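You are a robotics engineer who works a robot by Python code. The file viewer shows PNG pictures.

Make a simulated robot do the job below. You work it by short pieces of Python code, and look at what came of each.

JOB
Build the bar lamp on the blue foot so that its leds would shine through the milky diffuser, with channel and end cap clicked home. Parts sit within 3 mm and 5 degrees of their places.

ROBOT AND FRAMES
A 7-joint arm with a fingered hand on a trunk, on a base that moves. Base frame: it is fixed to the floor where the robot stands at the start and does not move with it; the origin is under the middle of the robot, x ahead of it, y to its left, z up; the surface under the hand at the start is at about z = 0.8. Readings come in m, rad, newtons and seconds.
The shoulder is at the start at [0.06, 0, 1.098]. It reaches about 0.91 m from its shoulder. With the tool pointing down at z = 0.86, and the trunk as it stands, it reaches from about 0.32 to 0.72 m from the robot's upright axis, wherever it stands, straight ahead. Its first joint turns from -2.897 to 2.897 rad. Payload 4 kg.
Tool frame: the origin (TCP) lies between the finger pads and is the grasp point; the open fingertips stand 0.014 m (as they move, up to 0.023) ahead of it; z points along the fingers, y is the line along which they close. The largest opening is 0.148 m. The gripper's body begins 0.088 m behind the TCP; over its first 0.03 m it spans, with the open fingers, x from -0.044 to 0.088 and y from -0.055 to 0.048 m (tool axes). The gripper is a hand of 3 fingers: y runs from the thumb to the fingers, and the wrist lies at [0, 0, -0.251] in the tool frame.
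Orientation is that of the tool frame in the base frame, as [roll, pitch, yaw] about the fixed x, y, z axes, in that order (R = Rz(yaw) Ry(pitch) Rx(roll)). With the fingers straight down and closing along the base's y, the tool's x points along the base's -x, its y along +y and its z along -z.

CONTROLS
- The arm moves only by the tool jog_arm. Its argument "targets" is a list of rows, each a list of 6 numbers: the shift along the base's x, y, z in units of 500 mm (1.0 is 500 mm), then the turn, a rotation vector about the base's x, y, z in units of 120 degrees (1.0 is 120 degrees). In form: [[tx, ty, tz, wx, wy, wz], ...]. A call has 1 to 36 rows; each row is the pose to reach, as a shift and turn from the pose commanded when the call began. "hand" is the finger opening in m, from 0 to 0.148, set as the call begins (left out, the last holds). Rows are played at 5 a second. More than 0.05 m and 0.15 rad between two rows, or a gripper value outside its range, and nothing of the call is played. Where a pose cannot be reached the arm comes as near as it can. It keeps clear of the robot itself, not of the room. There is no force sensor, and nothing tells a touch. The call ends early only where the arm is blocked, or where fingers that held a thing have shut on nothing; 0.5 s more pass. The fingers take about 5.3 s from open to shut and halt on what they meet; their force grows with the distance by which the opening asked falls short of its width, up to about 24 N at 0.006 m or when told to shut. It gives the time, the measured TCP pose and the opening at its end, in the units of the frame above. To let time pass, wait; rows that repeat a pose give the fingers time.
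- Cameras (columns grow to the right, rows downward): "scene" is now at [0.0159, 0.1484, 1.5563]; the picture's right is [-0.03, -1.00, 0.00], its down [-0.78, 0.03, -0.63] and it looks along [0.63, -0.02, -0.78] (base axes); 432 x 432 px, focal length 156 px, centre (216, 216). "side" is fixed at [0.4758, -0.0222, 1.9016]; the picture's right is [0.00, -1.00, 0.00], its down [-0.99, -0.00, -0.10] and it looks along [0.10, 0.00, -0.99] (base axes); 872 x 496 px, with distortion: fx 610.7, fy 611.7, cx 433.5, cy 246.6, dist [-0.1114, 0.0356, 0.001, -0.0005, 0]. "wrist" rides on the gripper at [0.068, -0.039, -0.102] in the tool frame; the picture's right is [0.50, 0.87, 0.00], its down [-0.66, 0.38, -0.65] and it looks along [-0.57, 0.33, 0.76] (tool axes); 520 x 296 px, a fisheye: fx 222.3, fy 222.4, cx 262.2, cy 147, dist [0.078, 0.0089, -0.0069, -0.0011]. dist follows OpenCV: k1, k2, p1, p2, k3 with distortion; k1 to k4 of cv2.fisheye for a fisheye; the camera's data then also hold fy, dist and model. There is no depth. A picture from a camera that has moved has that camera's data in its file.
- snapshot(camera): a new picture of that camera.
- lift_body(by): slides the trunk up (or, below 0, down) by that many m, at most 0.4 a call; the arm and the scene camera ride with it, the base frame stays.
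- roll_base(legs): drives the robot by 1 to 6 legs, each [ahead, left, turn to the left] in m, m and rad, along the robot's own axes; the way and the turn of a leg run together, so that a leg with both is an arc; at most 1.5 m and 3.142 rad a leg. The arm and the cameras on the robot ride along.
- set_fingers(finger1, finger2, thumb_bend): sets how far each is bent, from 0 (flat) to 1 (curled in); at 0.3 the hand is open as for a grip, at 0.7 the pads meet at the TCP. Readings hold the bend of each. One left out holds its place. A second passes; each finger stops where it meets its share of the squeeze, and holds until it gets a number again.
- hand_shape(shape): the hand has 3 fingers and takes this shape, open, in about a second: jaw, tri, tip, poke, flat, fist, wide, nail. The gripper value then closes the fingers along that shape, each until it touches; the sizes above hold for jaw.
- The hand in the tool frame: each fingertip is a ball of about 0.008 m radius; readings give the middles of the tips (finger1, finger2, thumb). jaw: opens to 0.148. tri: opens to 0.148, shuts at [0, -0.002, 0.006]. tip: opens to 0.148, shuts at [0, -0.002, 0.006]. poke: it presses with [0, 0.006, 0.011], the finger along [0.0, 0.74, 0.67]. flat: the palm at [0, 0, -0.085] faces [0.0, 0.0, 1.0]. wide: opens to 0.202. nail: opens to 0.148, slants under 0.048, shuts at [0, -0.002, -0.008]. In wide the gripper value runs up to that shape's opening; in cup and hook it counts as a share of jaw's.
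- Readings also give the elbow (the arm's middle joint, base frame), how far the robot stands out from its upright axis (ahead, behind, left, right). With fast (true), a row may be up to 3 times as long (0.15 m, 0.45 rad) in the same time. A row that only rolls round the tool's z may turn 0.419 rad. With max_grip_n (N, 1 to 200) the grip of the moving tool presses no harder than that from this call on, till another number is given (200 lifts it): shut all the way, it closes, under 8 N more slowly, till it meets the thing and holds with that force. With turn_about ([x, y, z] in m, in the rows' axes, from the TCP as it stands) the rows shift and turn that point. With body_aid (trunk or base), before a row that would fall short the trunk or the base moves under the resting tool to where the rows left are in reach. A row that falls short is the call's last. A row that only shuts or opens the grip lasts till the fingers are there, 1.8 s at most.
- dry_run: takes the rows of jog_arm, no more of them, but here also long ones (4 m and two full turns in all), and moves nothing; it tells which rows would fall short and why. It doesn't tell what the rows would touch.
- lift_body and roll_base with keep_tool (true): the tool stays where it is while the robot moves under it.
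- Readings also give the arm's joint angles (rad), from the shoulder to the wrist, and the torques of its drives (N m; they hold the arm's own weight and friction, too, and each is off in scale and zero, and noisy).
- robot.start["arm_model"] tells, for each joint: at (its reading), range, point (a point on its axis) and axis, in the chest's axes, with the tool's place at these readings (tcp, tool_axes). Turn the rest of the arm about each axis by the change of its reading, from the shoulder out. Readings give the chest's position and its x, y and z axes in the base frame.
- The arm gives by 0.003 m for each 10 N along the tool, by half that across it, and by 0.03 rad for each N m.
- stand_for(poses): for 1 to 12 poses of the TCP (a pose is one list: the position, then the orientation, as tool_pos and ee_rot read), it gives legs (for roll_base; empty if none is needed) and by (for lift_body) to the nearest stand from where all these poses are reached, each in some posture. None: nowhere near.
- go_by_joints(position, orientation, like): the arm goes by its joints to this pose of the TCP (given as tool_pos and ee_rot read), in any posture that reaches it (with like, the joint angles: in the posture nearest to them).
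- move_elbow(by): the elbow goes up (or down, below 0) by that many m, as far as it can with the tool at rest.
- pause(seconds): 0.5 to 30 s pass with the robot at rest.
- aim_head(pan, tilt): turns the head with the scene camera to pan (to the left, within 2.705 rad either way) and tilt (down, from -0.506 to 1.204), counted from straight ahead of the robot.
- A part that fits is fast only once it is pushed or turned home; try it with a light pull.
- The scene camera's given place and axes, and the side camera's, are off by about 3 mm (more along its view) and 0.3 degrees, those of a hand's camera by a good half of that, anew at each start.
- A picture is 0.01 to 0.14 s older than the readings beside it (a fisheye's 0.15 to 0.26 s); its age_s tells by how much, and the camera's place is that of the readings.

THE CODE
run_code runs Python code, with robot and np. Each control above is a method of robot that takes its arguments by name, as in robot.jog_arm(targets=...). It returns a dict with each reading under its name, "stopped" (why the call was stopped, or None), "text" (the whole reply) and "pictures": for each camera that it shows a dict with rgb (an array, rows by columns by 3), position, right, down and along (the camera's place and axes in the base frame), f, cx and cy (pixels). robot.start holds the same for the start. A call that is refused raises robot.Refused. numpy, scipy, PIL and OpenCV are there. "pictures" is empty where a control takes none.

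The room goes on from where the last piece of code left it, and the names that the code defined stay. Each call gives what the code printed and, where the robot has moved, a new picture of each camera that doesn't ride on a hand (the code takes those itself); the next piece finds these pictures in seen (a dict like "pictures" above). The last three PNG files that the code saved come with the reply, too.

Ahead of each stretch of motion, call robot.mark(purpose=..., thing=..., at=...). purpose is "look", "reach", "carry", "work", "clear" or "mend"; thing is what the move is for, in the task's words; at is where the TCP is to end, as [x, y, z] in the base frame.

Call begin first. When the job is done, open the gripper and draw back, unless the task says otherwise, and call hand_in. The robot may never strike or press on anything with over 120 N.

Request:
begin()

```text
The code runs in /workdir/runs/start0.
time: 0.0
tool_pos: [0.3933, -0.0418, 1.0812]
ee_rot: [-3.141, 0.0, 3.141]
finger_gap: 0.1478
shape: jaw
bend: [0.3, 0.3, 0.3]
fingertips: [[0.0714, 0.0409, 0.0055], [-0.0709, 0.0415, 0.0065], [0.0001, -0.0822, 0.0067]]
joint angles: [-0.141, -0.028, -0.262, 2.032, -0.007, 1.136, -1.686]
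joint torques: [0.12, -7.65, 0.55, -5.65, 0.0, 0.11, 0.04]
elbow: [0.0863, -0.0056, 1.4354]
trunk travel left (down, up): [-0.533, 0.057]
robot x, y, heading: [-0.0023, 0.0009, -0.0]
stands out: [0.476, 0.285, 0.329, 0.261]
chest position: [0.0001, 0.0006, 1.0982]
chest axes: [[1.0, 0.0, 0.0], [0.0, 1.0, -0.0001], [0.0, 0.0001, 1.0]]
head pan, tilt: [-0.035, 0.894]
at 0 s; pictures: scene, side
```

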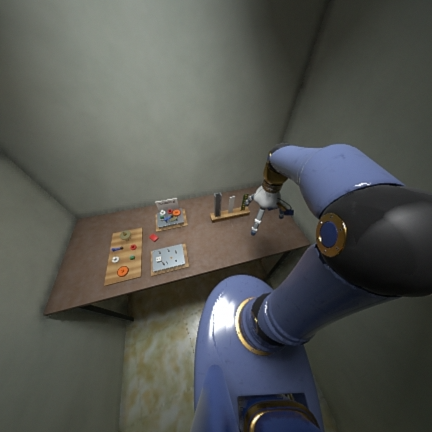

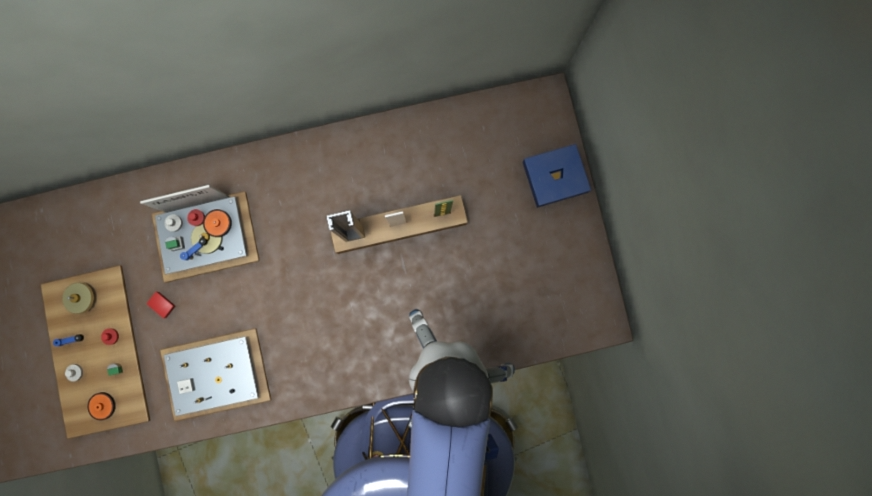

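```python
import cv2, os
from PIL import Image
print(robot.start.keys())
print(robot.start['arm_model'])
P={}
for c in ['scene','side','wrist']:
    r=robot.snapshot(camera=c)
    P[c]=r['pictures'][c]
    print(c,{k:v for k,v in P[c].items() if k!='rgb'})
    Image.fromarray(P[c]['rgb']).save(f'{c}0.png')
def crop(img,x0,y0,x1,y1,s,name):
    im=Image.fromarray(img[y0:y1,x0:x1]).resize(((x1-x0)*s,(y1-y0)*s),Image.BICUBIC); im.save(name)
crop(P['side']['rgb'],310,130,610,280,5,'a.png')
crop(P['scene']['rgb'],190,170,290,240,12,'b.png')
crop(P['wrist']['rgb'],0,0,520,296,3,'c.png')
print(os.getcwd())
```

```text
dict_keys(['stopped', 'text', 'time', 'tool_pos', 'ee_rot', 'finger_gap', 'shape', 'bend', 'fingertips', 'joint angles', 'joint torques', 'elbow', 'trunk travel left (down, up)', 'robot x, y, heading', 'stands out', 'chest position', 'chest axes', 'head pan, tilt', 'pictures', 'arm_model'])
{'at': [-0.14224, -0.02758, -0.26093, 2.03174, -0.00785, 1.13673, -1.68616], 'range': [[-2.86234, 2.86234], [-1.46608, 2.05949], [-2.56563, 2.56563], [0.03491, 2.56563], [-2.86234, 2.86234], [-2.00713, 2.00713], [-3.00197, 3.00197]], 'point': [[0.06, -0.0001, -0.1617], [0.06, -0.0001, 0.0002], [0.0572, -0.0005, 0.1011], [0.087, -0.0057, 0.3376], [0.1955, -0.0186, 0.3272], [0.3937, -0.0415, 0.2347], [0.3937, -0.0415, 0.1647]], 'axis': [[0.0, 0.0001, -1.0], [-0.1417, 0.9899, 0.0001], [-0.0273, -0.004, 0.9996], [0.1184, 0.9929, 0.0072], [0.9012, -0.1044, -0.4207], [0.1151, 0.9933, 0.0001], [-0.0001, 0.0001, -1.0]], 'slides': [False, False, False, False, False, False, False], 'tcp': [0.3937, -0.0415, -0.016], 'tool_axes': [[-1.0, 0.0, 0.0001], [0.0, 1.0, 0.0001], [-0.0001, 0.0001, -1.0]]}
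scene {'position': array([0.0159, 0.1484, 1.5563]), 'right': array([-3.480e-02, -9.994e-01,  1.000e-04]), 'down': array([-0.7786,  0.0271, -0.6269]), 'along': array([ 0.6265, -0.0218, -0.7791]), 'f': 156.5, 'cx': 216.0, 'cy': 216.0, 'age_s': 0.038}
side {'position': array([ 0.4758, -0.0222,  1.9016]), 'right': array([ 0.0013, -1.    ,  0.    ]), 'down': array([-0.995 , -0.0013, -0.0996]), 'along': array([ 9.96e-02,  1.00e-04, -9.95e-01]), 'f': 610.7, 'cx': 433.5, 'cy': 246.6, 'fy': 611.7, 'dist': array([-0.1114,  0.0356,  0.001 , -0.0005,  0.    ]), 'model': 'radial', 'age_s': 0.118}
wrist {'position': array([ 0.3269, -0.0803,  1.1836]), 'right': array([-0.4993,  0.8664,  0.001 ]), 'down': array([0.6566, 0.3775, 0.6529]), 'along': array([ 0.5653,  0.3266, -0.7575]), 'f': 222.3, 'cx': 262.2, 'cy': 147.0, 'fy': 222.4, 'dist': array([ 0.078 ,  0.0089, -0.0069, -0.0011]), 'model': 'fisheye', 'age_s': 0.208}
/workdir/runs/start0
at 0 s; pictures: a.png, b.png, c.png
```

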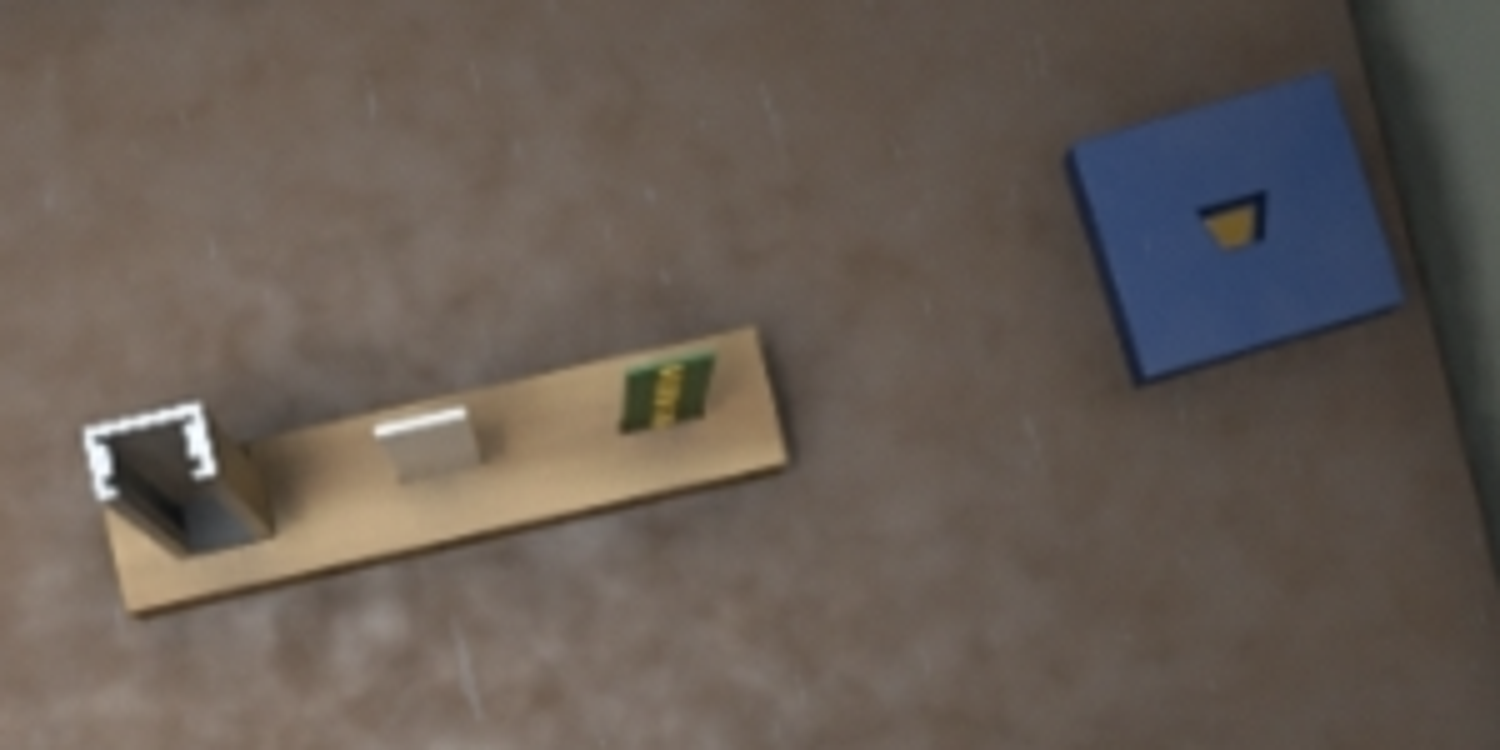

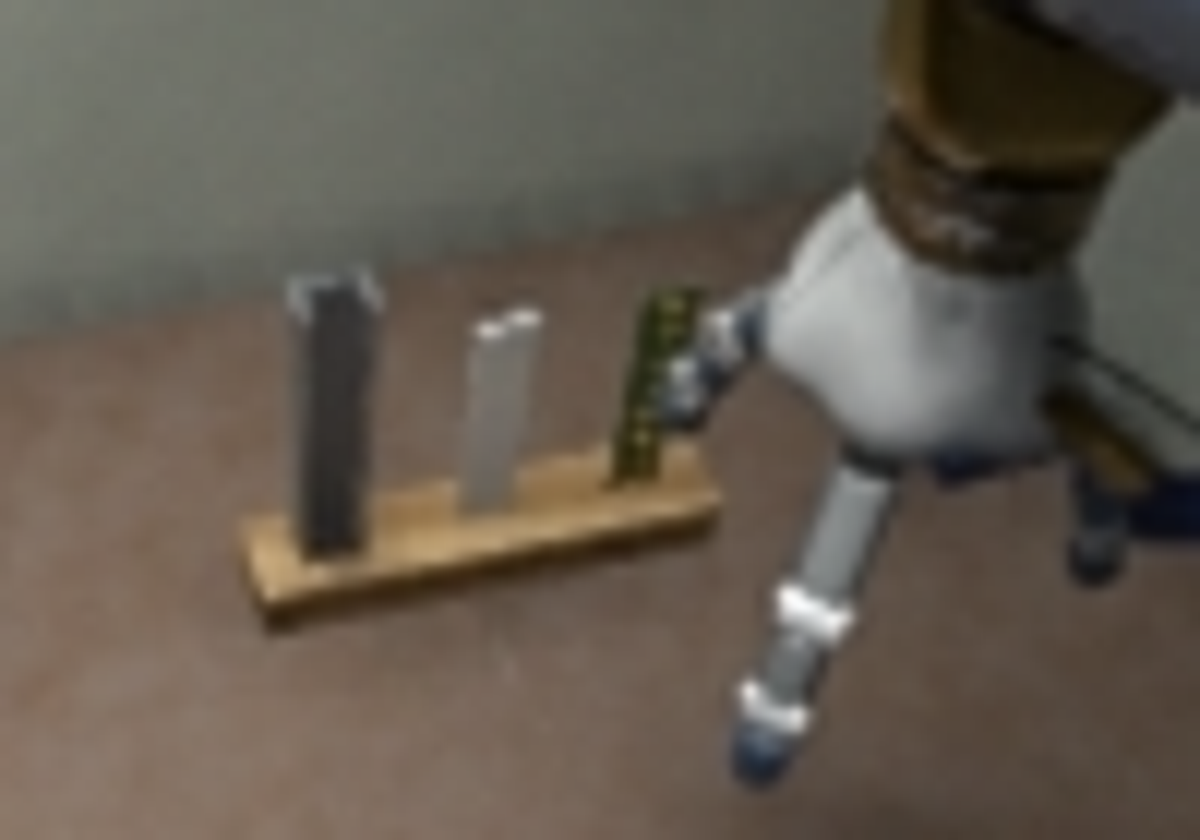

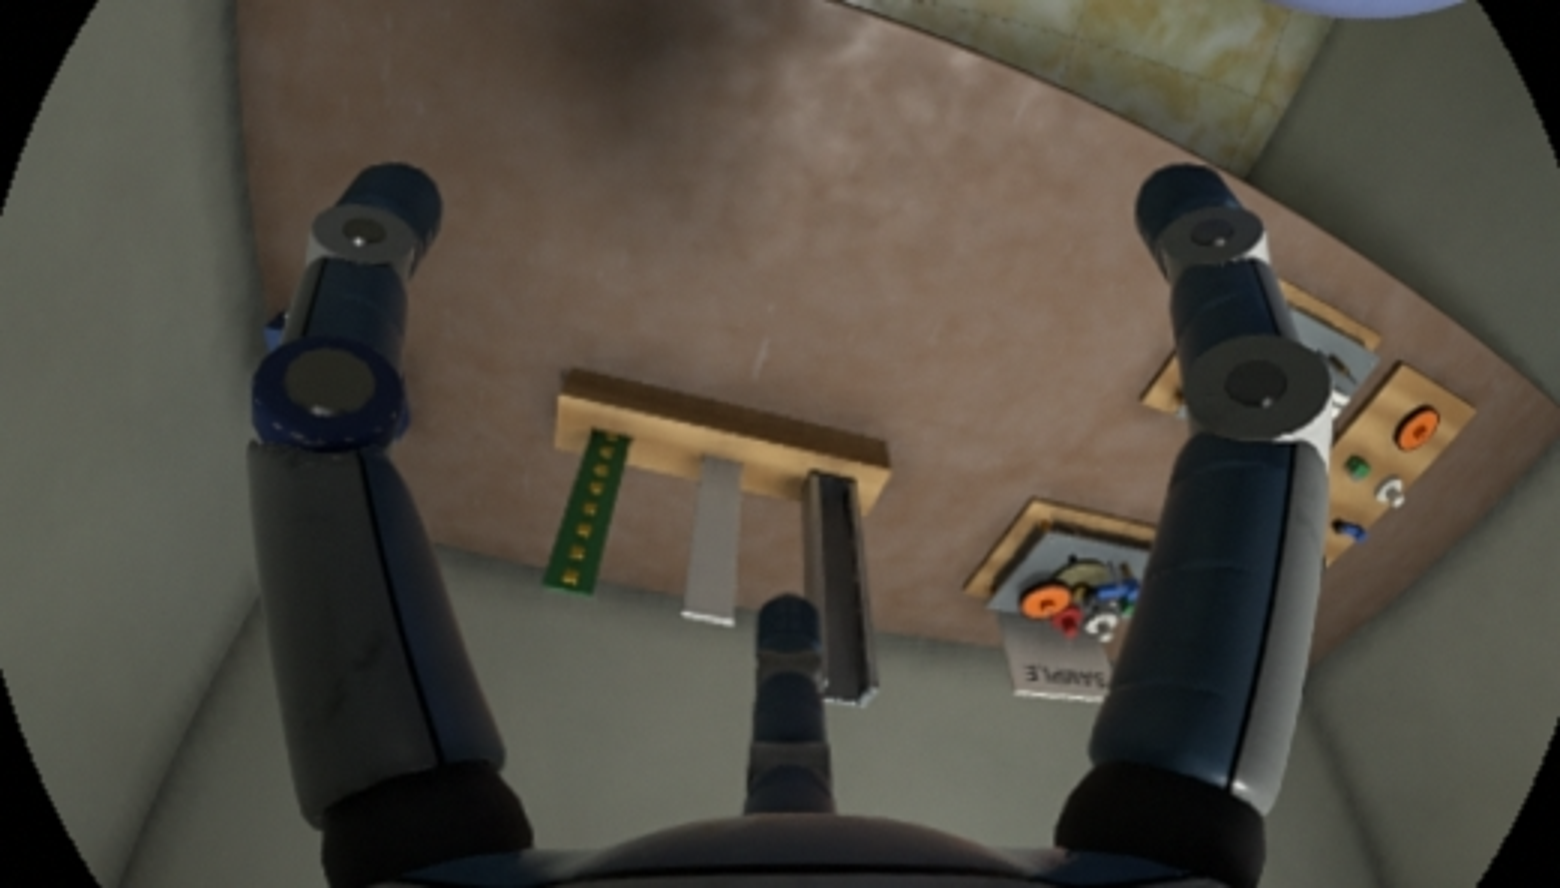

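```python
def avg(c,n=12):
    ims=[robot.snapshot(camera=c)['pictures'][c] for _ in range(n)]
    p=dict(ims[-1]); p['f32']=np.mean([i['rgb'].astype(np.float32) for i in ims],0); p['rgb']=np.clip(p['f32']+.5,0,255).astype(np.uint8)
    print(c,'std',np.mean(np.std([i['rgb'].astype(np.float32) for i in ims],0)))
    return p
S0=avg('side');W0=avg('wrist');C0=avg('scene')
crop(S0['rgb'],20,170,300,450,5,'a.png')
crop(S0['rgb'],315,195,385,265,16,'b.png')
crop(S0['rgb'],515,135,605,215,14,'c.png')
print(robot.pause.__doc__)
```

```text
side std 0.7306802
wrist std 3.1139772
scene std 0.7251078
None
at 0 s; pictures: a.png, b.png, c.png
```

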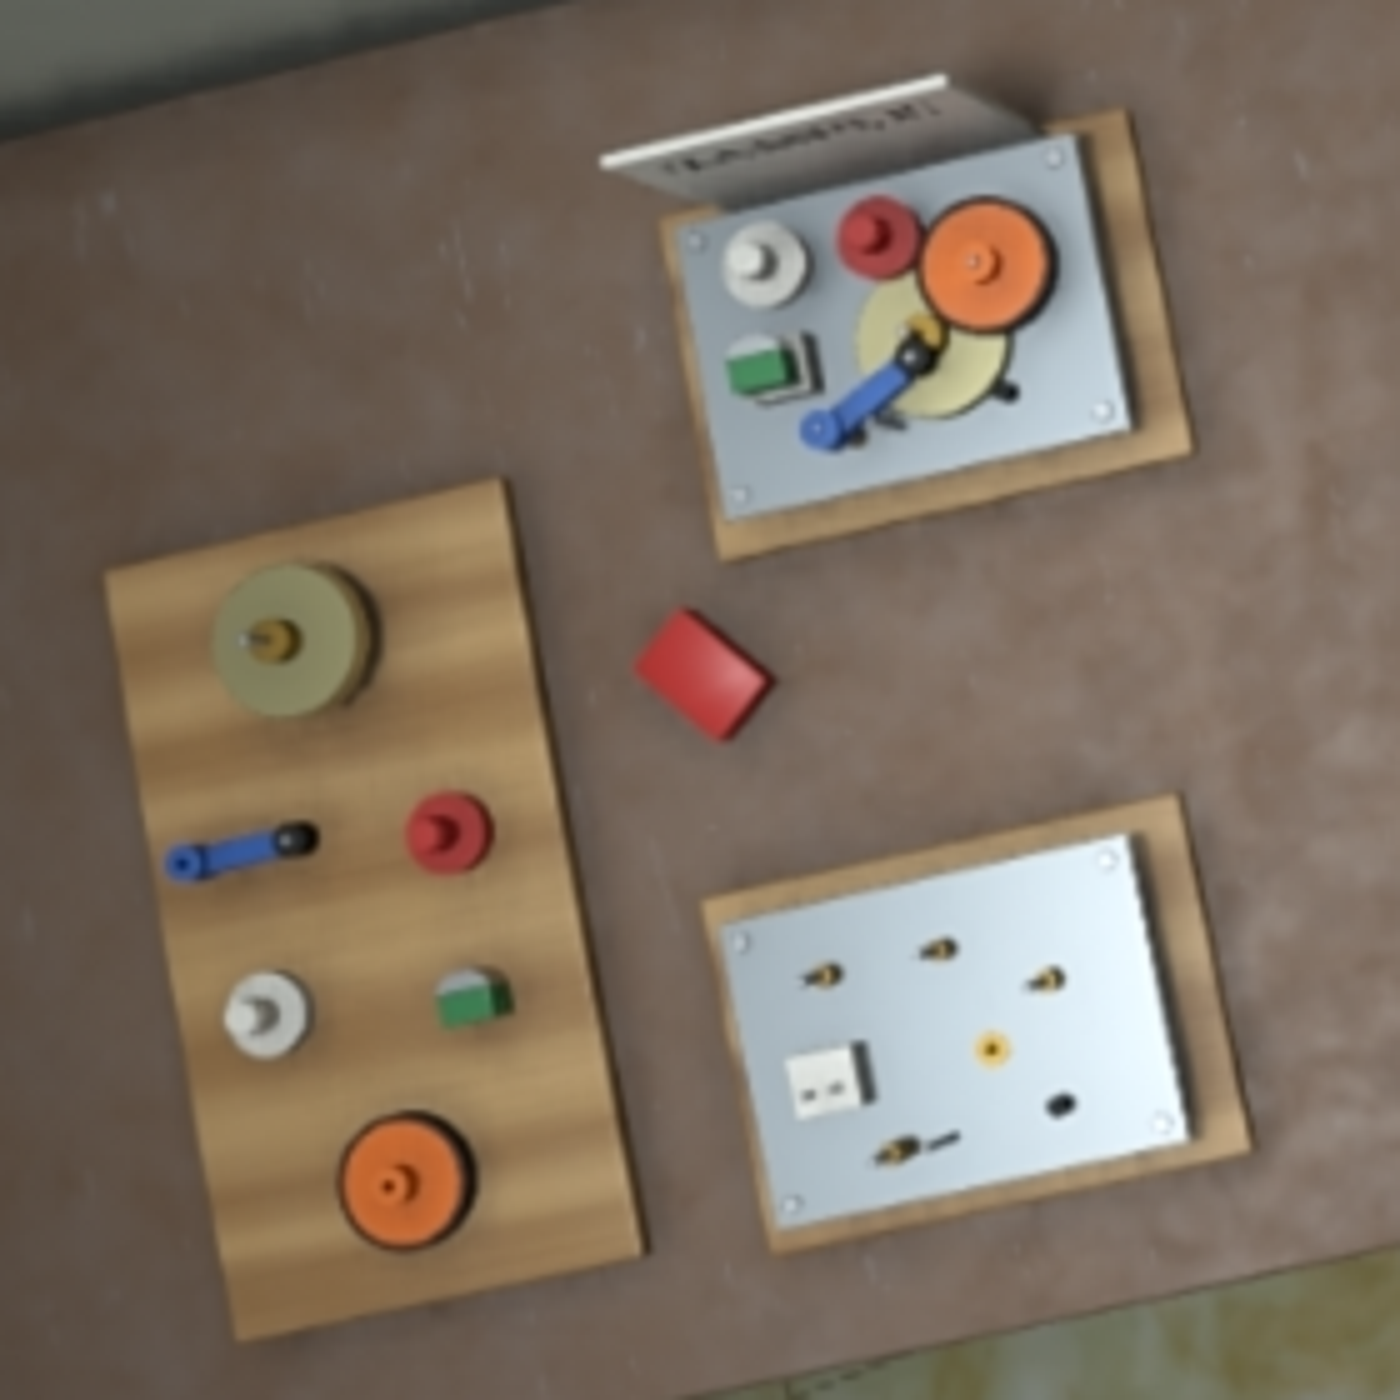

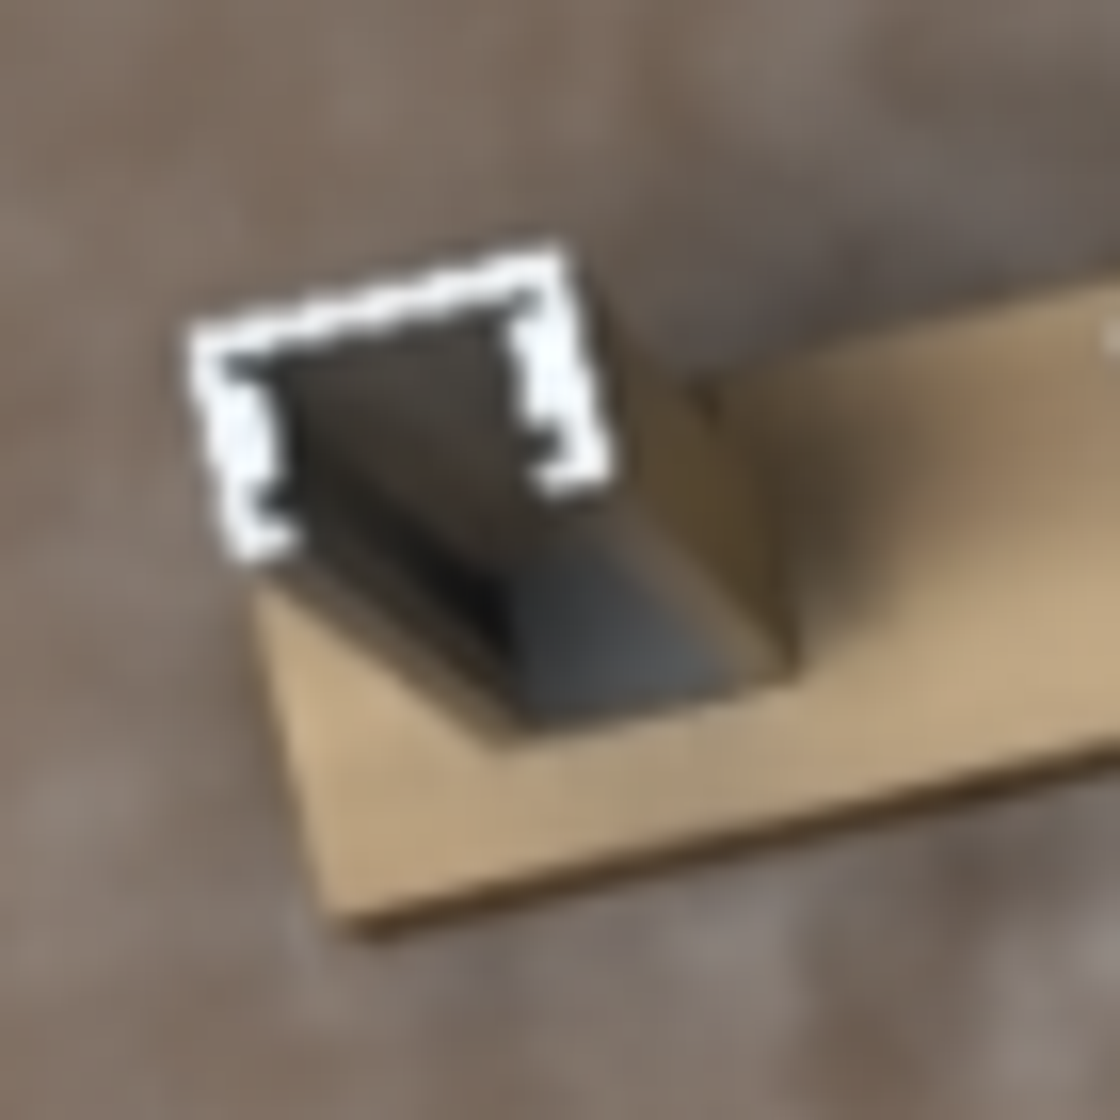

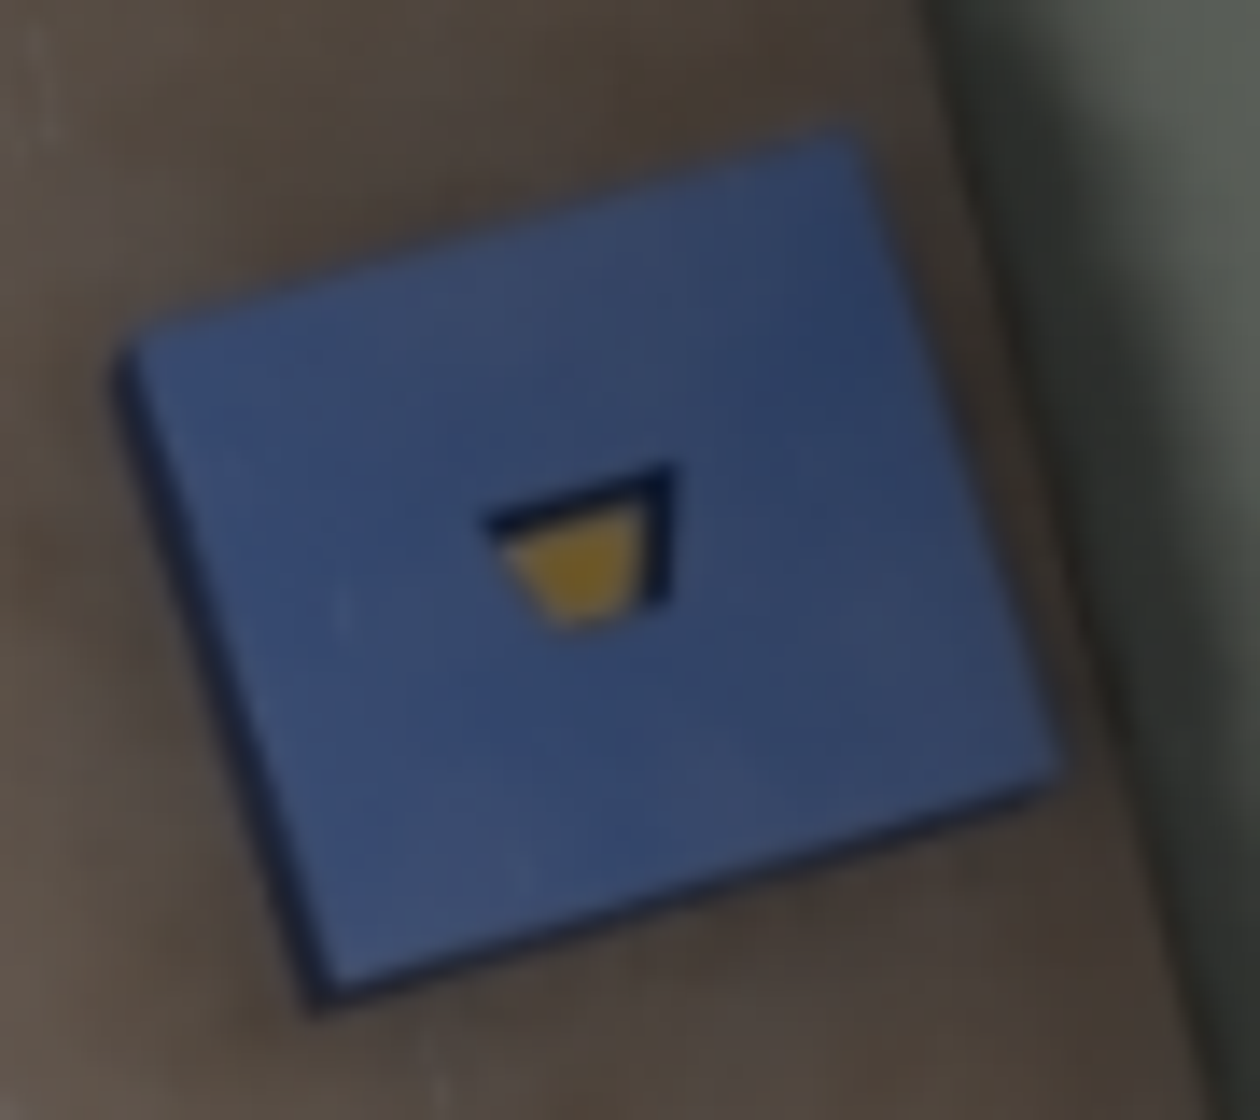

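```python
from scipy.spatial.transform import Rotation as Rot
from scipy.optimize import least_squares
def camR(p):
    R=np.array([p['right'],p['down'],p['along']],float)
    u,s,vt=np.linalg.svd(R); return u@vt
def K(p): return np.array([[p['f'],0,p['cx']],[0,p.get('fy',p['f']),p['cy']],[0,0,1.]])
def proj(p,X):
    X=np.atleast_2d(np.asarray(X,float)); Xc=(X-p['position'])@camR(p).T
    m=p.get('model')
    if m=='fisheye':
        r=np.hypot(Xc[:,0],Xc[:,1]); th=np.arctan2(r,Xc[:,2]); k=p['dist']
        td=th*(1+k[0]*th**2+k[1]*th**4+k[2]*th**6+k[3]*th**8)
        xy=Xc[:,:2]*(td/np.maximum(r,1e-12))[:,None]
    else:
        xy=Xc[:,:2]/Xc[:,2:3]
        if m=='radial':
            k1,k2,p1,p2,k3=p['dist']; x,y=xy.T; r2=x*x+y*y; f=1+k1*r2+k2*r2**2+k3*r2**3
            xy=np.c_[x*f+2*p1*x*y+p2*(r2+2*x*x), y*f+p1*(r2+2*y*y)+2*p2*x*y]
    return xy*[p['f'],p.get('fy',p['f'])]+[p['cx'],p['cy']]
def ray(p,uv):
    uv=np.array(uv,float).reshape(-1,1,2); m=p.get('model')
    if m=='fisheye':
        xy=(uv[:,0]-[p['cx'],p['cy']])/[p['f'],p['fy']]; td=np.linalg.norm(xy,axis=1); th=td.copy(); k=p['dist']
        for _ in range(30):
            f=th*(1+k[0]*th**2+k[1]*th**4+k[2]*th**6+k[3]*th**8)-td
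            th-=f/(1+3*k[0]*th**2+5*k[1]*th**4+7*k[2]*th**6+9*k[3]*th**8)
        d=np.c_[xy/np.maximum(td,1e-12)[:,None]*np.sin(th)[:,None],np.cos(th)]
    else:
        xy=cv2.undistortPointsIter(uv,K(p),p.get('dist',np.zeros(5)),None,None,(3,50,1e-9))[:,0]
        d=np.c_[xy,np.ones(len(xy))]
    d=d@camR(p); return d/np.linalg.norm(d,axis=1)[:,None]
def onz(p,uv,z):
    d=ray(p,uv); t=(z-p['position'][2])/d[:,2]; return p['position']+d*t[:,None]
def tri(obs):
    A=np.zeros((3,3));b=np.zeros(3)
    for p,uv in obs:
        d=ray(p,uv)[0]; M=np.eye(3)-np.outer(d,d); A+=M; b+=M@p['position']
    X=np.linalg.solve(A,b); return X,[np.round(proj(p,X)[0]-uv,2) for p,uv in obs]
def zoom(p,x0,y0,x1,y1,s,name,pts=None,lines=None,gain=1.0,gamma=1.0,off=0.5):
    img=p['rgb'].astype(np.float32) if 'f32' not in p else p['f32']
    c=img[y0:y1,x0:x1]; c=np.clip(255*(np.clip(c*gain/255,0,1))**gamma,0,255)
    im=np.clip(cv2.resize(c,None,fx=s,fy=s,interpolation=cv2.INTER_CUBIC),0,255).astype(np.uint8).copy()
    step=5 if s>=10 else (10 if s>=5 else 20)
    for x in range((x0//step+1)*step,x1,step):
        X=int((x-x0+off)*s); cv2.line(im,(X,0),(X,8),(255,255,0),1); cv2.putText(im,str(x),(X-12,22),0,0.4,(255,255,0),1)
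    for y in range((y0//step+1)*step,y1,step):
        Y=int((y-y0+off)*s); cv2.line(im,(0,Y),(8,Y),(255,255,0),1); cv2.putText(im,str(y),(10,Y+4),0,0.4,(255,255,0),1)
    T=lambda uv:(int(round((uv[0]-x0+off)*s*16-8)),int(round((uv[1]-y0+off)*s*16-8)))
    if pts is not None:
        for uv in pts: cv2.circle(im,T(uv),40,(255,0,255),-1,cv2.LINE_AA,4)
    if lines is not None:
        for L in lines:
            col=(0,255,0)
            if isinstance(L,tuple): L,col=L
            L=np.asarray(L,float)
            for a,b in zip(L[:-1],L[1:]):
                uv=proj(p,np.linspace(a,b,8))
                for u,v in zip(uv[:-1],uv[1:]): cv2.line(im,T(u),T(v),col,1,cv2.LINE_AA,4)
    Image.fromarray(im).save(name)
np.set_printoptions(precision=4,suppress=True,linewidth=150)
zoom(W0,170,110,310,250,9,'a.png',gain=1.3)
zoom(S0,375,185,475,245,14,'b.png')
zoom(S0,135,280,190,330,20,'c.png')
```

```text
at 0 s; pictures: a.png, b.png, c.png
```

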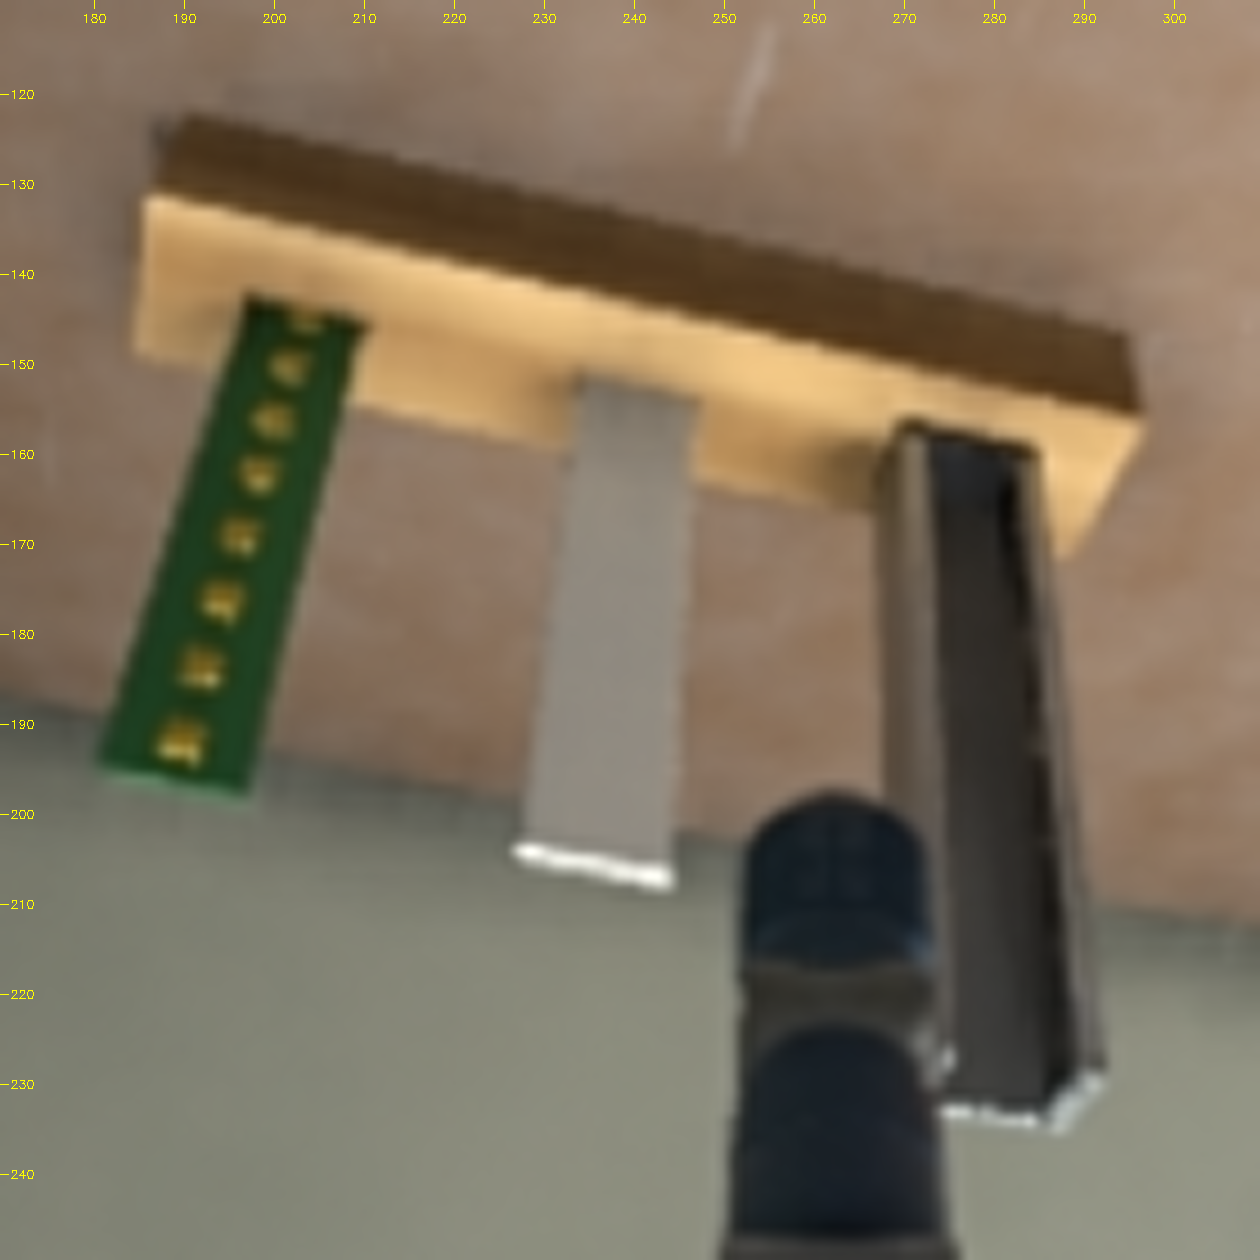

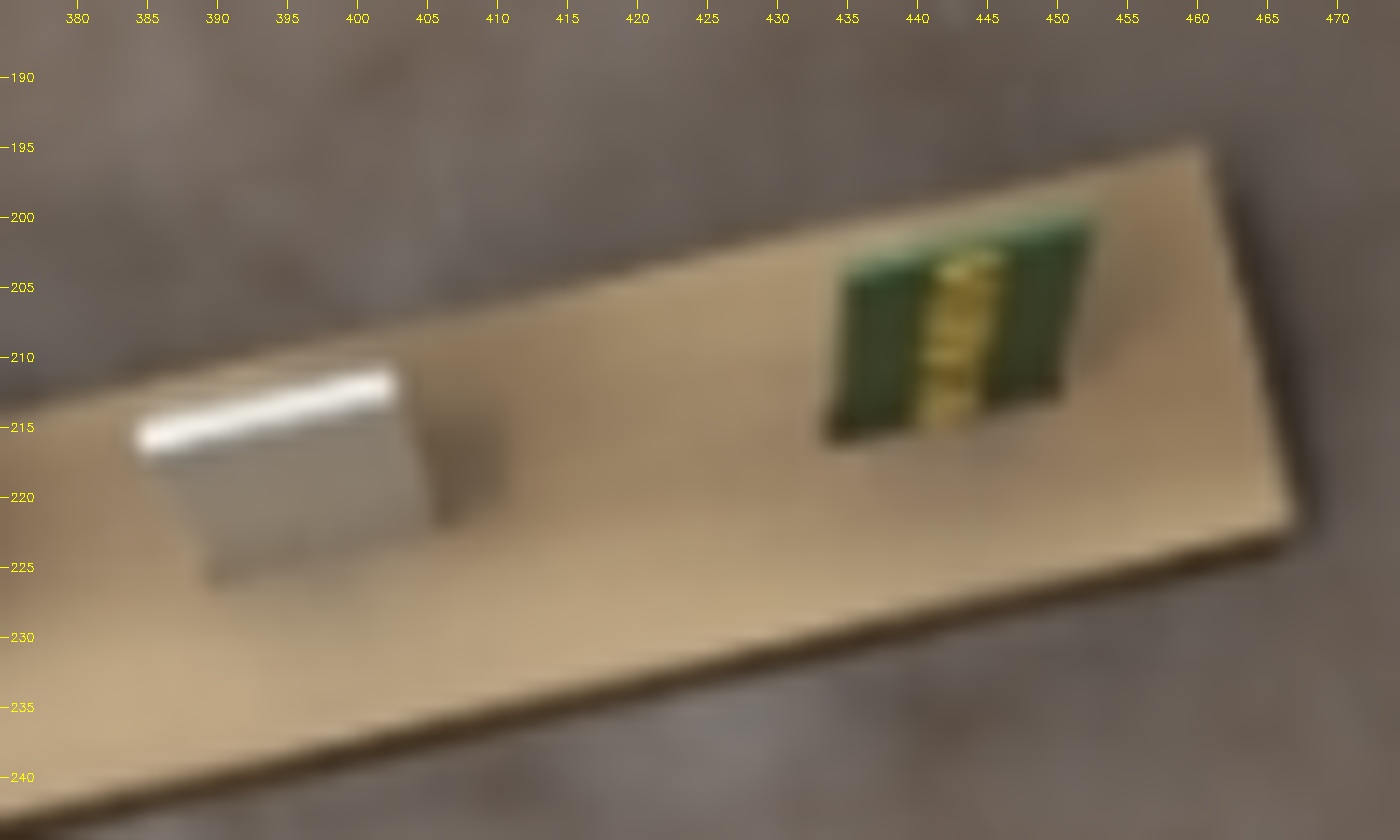

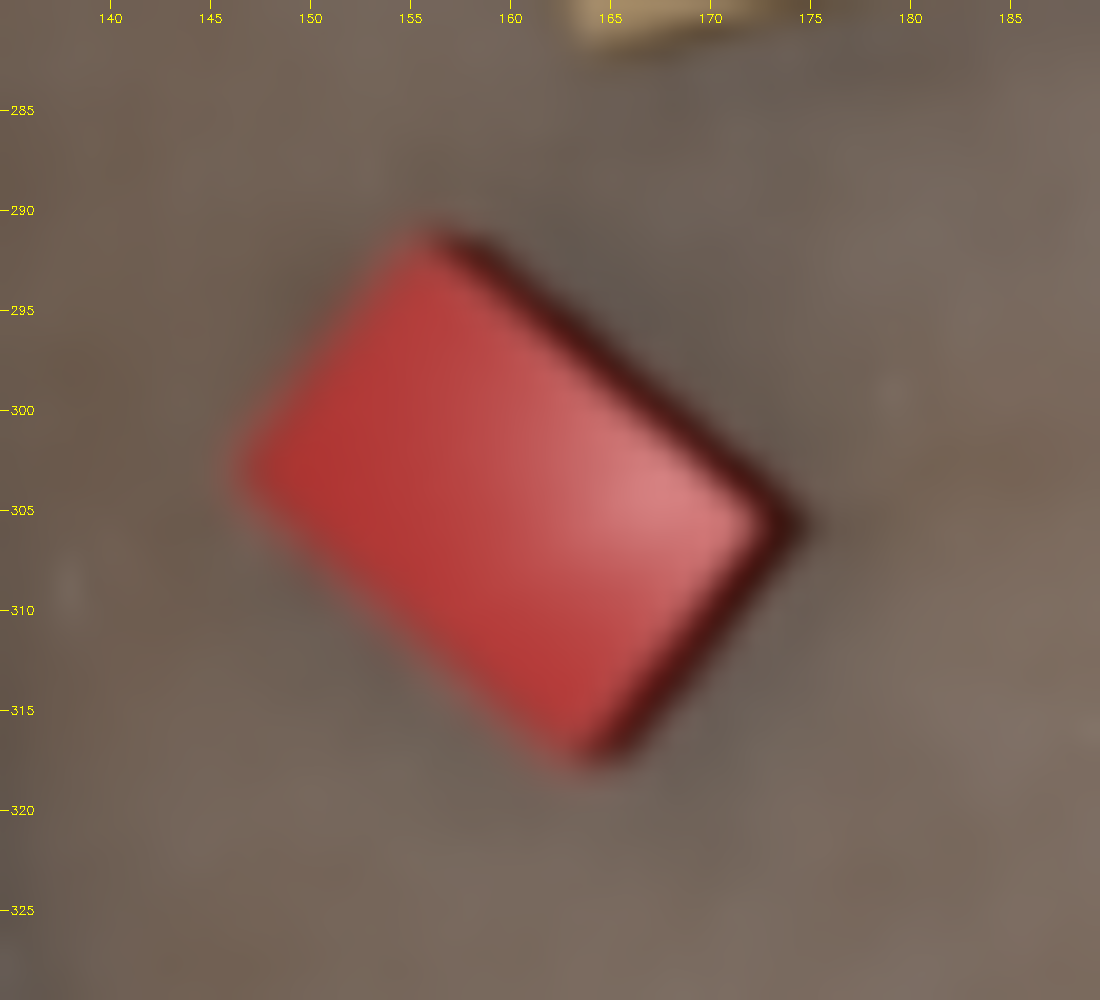

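```python
def px(X,Y,x0,y0,s): return np.array([x0+X/s-0.5,y0+Y/s-0.5])
w=lambda X,Y:px(X,Y,170,110,9)
s1=lambda X,Y:px(X,Y,375,185,14)
s2=lambda X,Y:px(X,Y,315,195,16)
s3=lambda X,Y:px(X,Y,515,135,14)
s4=lambda X,Y:px(X,Y,135,280,20)
for n,a,b in [('rack near right top',w(146,194),s1(1296,524)),('rack far right top',w(133,352),s1(1205,143)),('rack near left top',w(1147,420),s2(326,920)),
 ('rack near right bot',w(188,113),s1(1290,555)),
 ('led top right',w(97,772),s1(1098,212)),('led top left',w(250,798),s1(843,268)),('dif top right',w(513,848),s1(394,383)),('dif top left',w(675,880),s1(137,440)),
 ('led bot right',w(247,293),s1(1062,398)),('led bot left',w(368,320),s1(825,448)),
 ('chan front left top',w(1105,1072),s2(238,565)),('chan back left top',w(1068,1130),s2(187,328)),('chan front left bot',w(1040,448),s2(495,760)),('chan front right bot',w(897,420),s2(802,685))]:
    print(n,*tri([(W0,a),(S0,b)]))
for z in (0.82,0.83):
    F=onz(S0,[s3(130,338),s3(855,122),s3(1068,772),s3(335,995)],z);print(F,np.linalg.norm(F-np.roll(F,1,0),axis=1),F.mean(0))
    F=onz(S0,[s3(475,515),s3(682,458),s3(668,603),s3(555,636)],z);print(F,np.linalg.norm(F-np.roll(F,1,0),axis=1))
print(onz(S0,[s3(105,365),s3(308,1022)],0.8))
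F=onz(S0,[s4(222,468),s4(418,218),s4(772,518),s4(572,780)],0.812);print(F,np.linalg.norm(F-np.roll(F,1,0),axis=1),F.mean(0))
print(onz(S0,[s4(815,520)],0.80))
```

```text
rack near right top [ 0.6263 -0.0827  0.8356] [array([0.72, 0.23]), array([ 0.86, -0.06])]
rack far right top [ 0.6752 -0.0715  0.8341] [array([0.66, 0.19]), array([ 0.83, -0.07])]
rack near left top [0.5738 0.151  0.8321] [array([ 0.48, -0.03]), array([ 0.47, -0.36])]
rack near right bot [ 0.6269 -0.0825  0.8023] [array([0.13, 0.04]), array([ 0.16, -0.01])]
led top right [ 0.6416 -0.0527  0.9723] [array([0.42, 0.1 ]), array([ 0.45, -0.06])]
led top left [ 0.6358 -0.0248  0.9705] [array([0.54, 0.1 ]), array([ 0.57, -0.12])]
dif top right [0.6233 0.0239 0.9707] [array([1.04, 0.13]), array([ 1.08, -0.37])]
dif top left [0.6165 0.0531 0.9712] [array([0.42, 0.03]), array([ 0.42, -0.19])]
led bot right [ 0.6424 -0.053   0.8353] [array([0.57, 0.15]), array([ 0.68, -0.1 ])]
led bot left [ 0.6364 -0.024   0.8342] [array([1.  , 0.22]), array([ 1.19, -0.25])]
chan front left top [0.5914 0.1317 1.0029] [array([ 0.82, -0.02]), array([ 0.75, -0.53])]
chan back left top [0.6131 0.1375 1.0039] [array([ 0.32, -0.01]), array([ 0.3 , -0.21])]
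chan front left bot [0.5913 0.1316 0.836 ] [array([ 0.69, -0.02]), array([ 0.71, -0.48])]
chan front right bot [0.5997 0.0971 0.8367] [array([1.03, 0.02]), array([ 1.1 , -0.62])]
[[ 0.7445 -0.1858  0.82  ]
 [ 0.7742 -0.2817  0.82  ]
 [ 0.6881 -0.3071  0.82  ]
 [ 0.6584 -0.2108  0.82  ]] [0.0897 0.1004 0.0898 0.1008] [ 0.7163 -0.2463  0.82  ]
[[ 0.7214 -0.2303  0.82  ]
 [ 0.7292 -0.2576  0.82  ]
 [ 0.71   -0.2553  0.82  ]
 [ 0.7055 -0.2404  0.82  ]] [0.0188 0.0284 0.0193 0.0155]
[[ 0.7421 -0.1843  0.83  ]
 [ 0.7714 -0.2793  0.83  ]
 [ 0.6862 -0.3045  0.83  ]
 [ 0.6567 -0.2091  0.83  ]] [0.0888 0.0994 0.0889 0.0998] [ 0.7141 -0.2443  0.83  ]
[[ 0.7191 -0.2284  0.83  ]
 [ 0.7268 -0.2554  0.83  ]
 [ 0.7078 -0.2531  0.83  ]
 [ 0.7034 -0.2384  0.83  ]] [0.0186 0.0281 0.0191 0.0154]
[[ 0.7458 -0.1854  0.8   ]
 [ 0.6582 -0.2107  0.8   ]]
[[0.4816 0.5018 0.812 ]
 [0.5044 0.4841 0.812 ]
 [0.4776 0.4496 0.812 ]
 [0.4538 0.4675 0.812 ]] [0.0441 0.0289 0.0437 0.0298] [0.4794 0.4757 0.812 ]
[[0.4774 0.4507 0.8   ]]
at 0 s; pictures: none, as the robot has not moved
```

```python
zoom(S0,300,290,660,496,4,'a.png',gain=1.3)
zoom(C0,30,130,350,432,4,'b.png',gain=1.5,gamma=0.8)
print('table',onz(S0,[[632,341],[564,72],[300,417],[0,483],[0,204]],0.8))
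print('floor-wall',onz(S0,[[562,365],[595,495]],0.0))
print('floor-wall scene',onz(C0,[[122,400],[126,322],[320,400],[280,290]],0.0))
```

```text
table [[ 0.4152 -0.3818  0.8   ]
 [ 0.9185 -0.269   0.8   ]
 [ 0.2805  0.2159  0.8   ]
 [ 0.1459  0.7811  0.8   ]
 [ 0.6679  0.8119  0.8   ]]
floor-wall [[ 0.2989 -0.4205  0.    ]
 [-0.1005 -0.5207  0.    ]]
floor-wall scene [[-0.2592  0.7748  0.    ]
 [ 0.1699  0.8869  0.    ]
 [-0.3044 -0.5231  0.    ]
 [ 0.3692 -0.4561  0.    ]]
at 0 s; pictures: a.png, b.png
```

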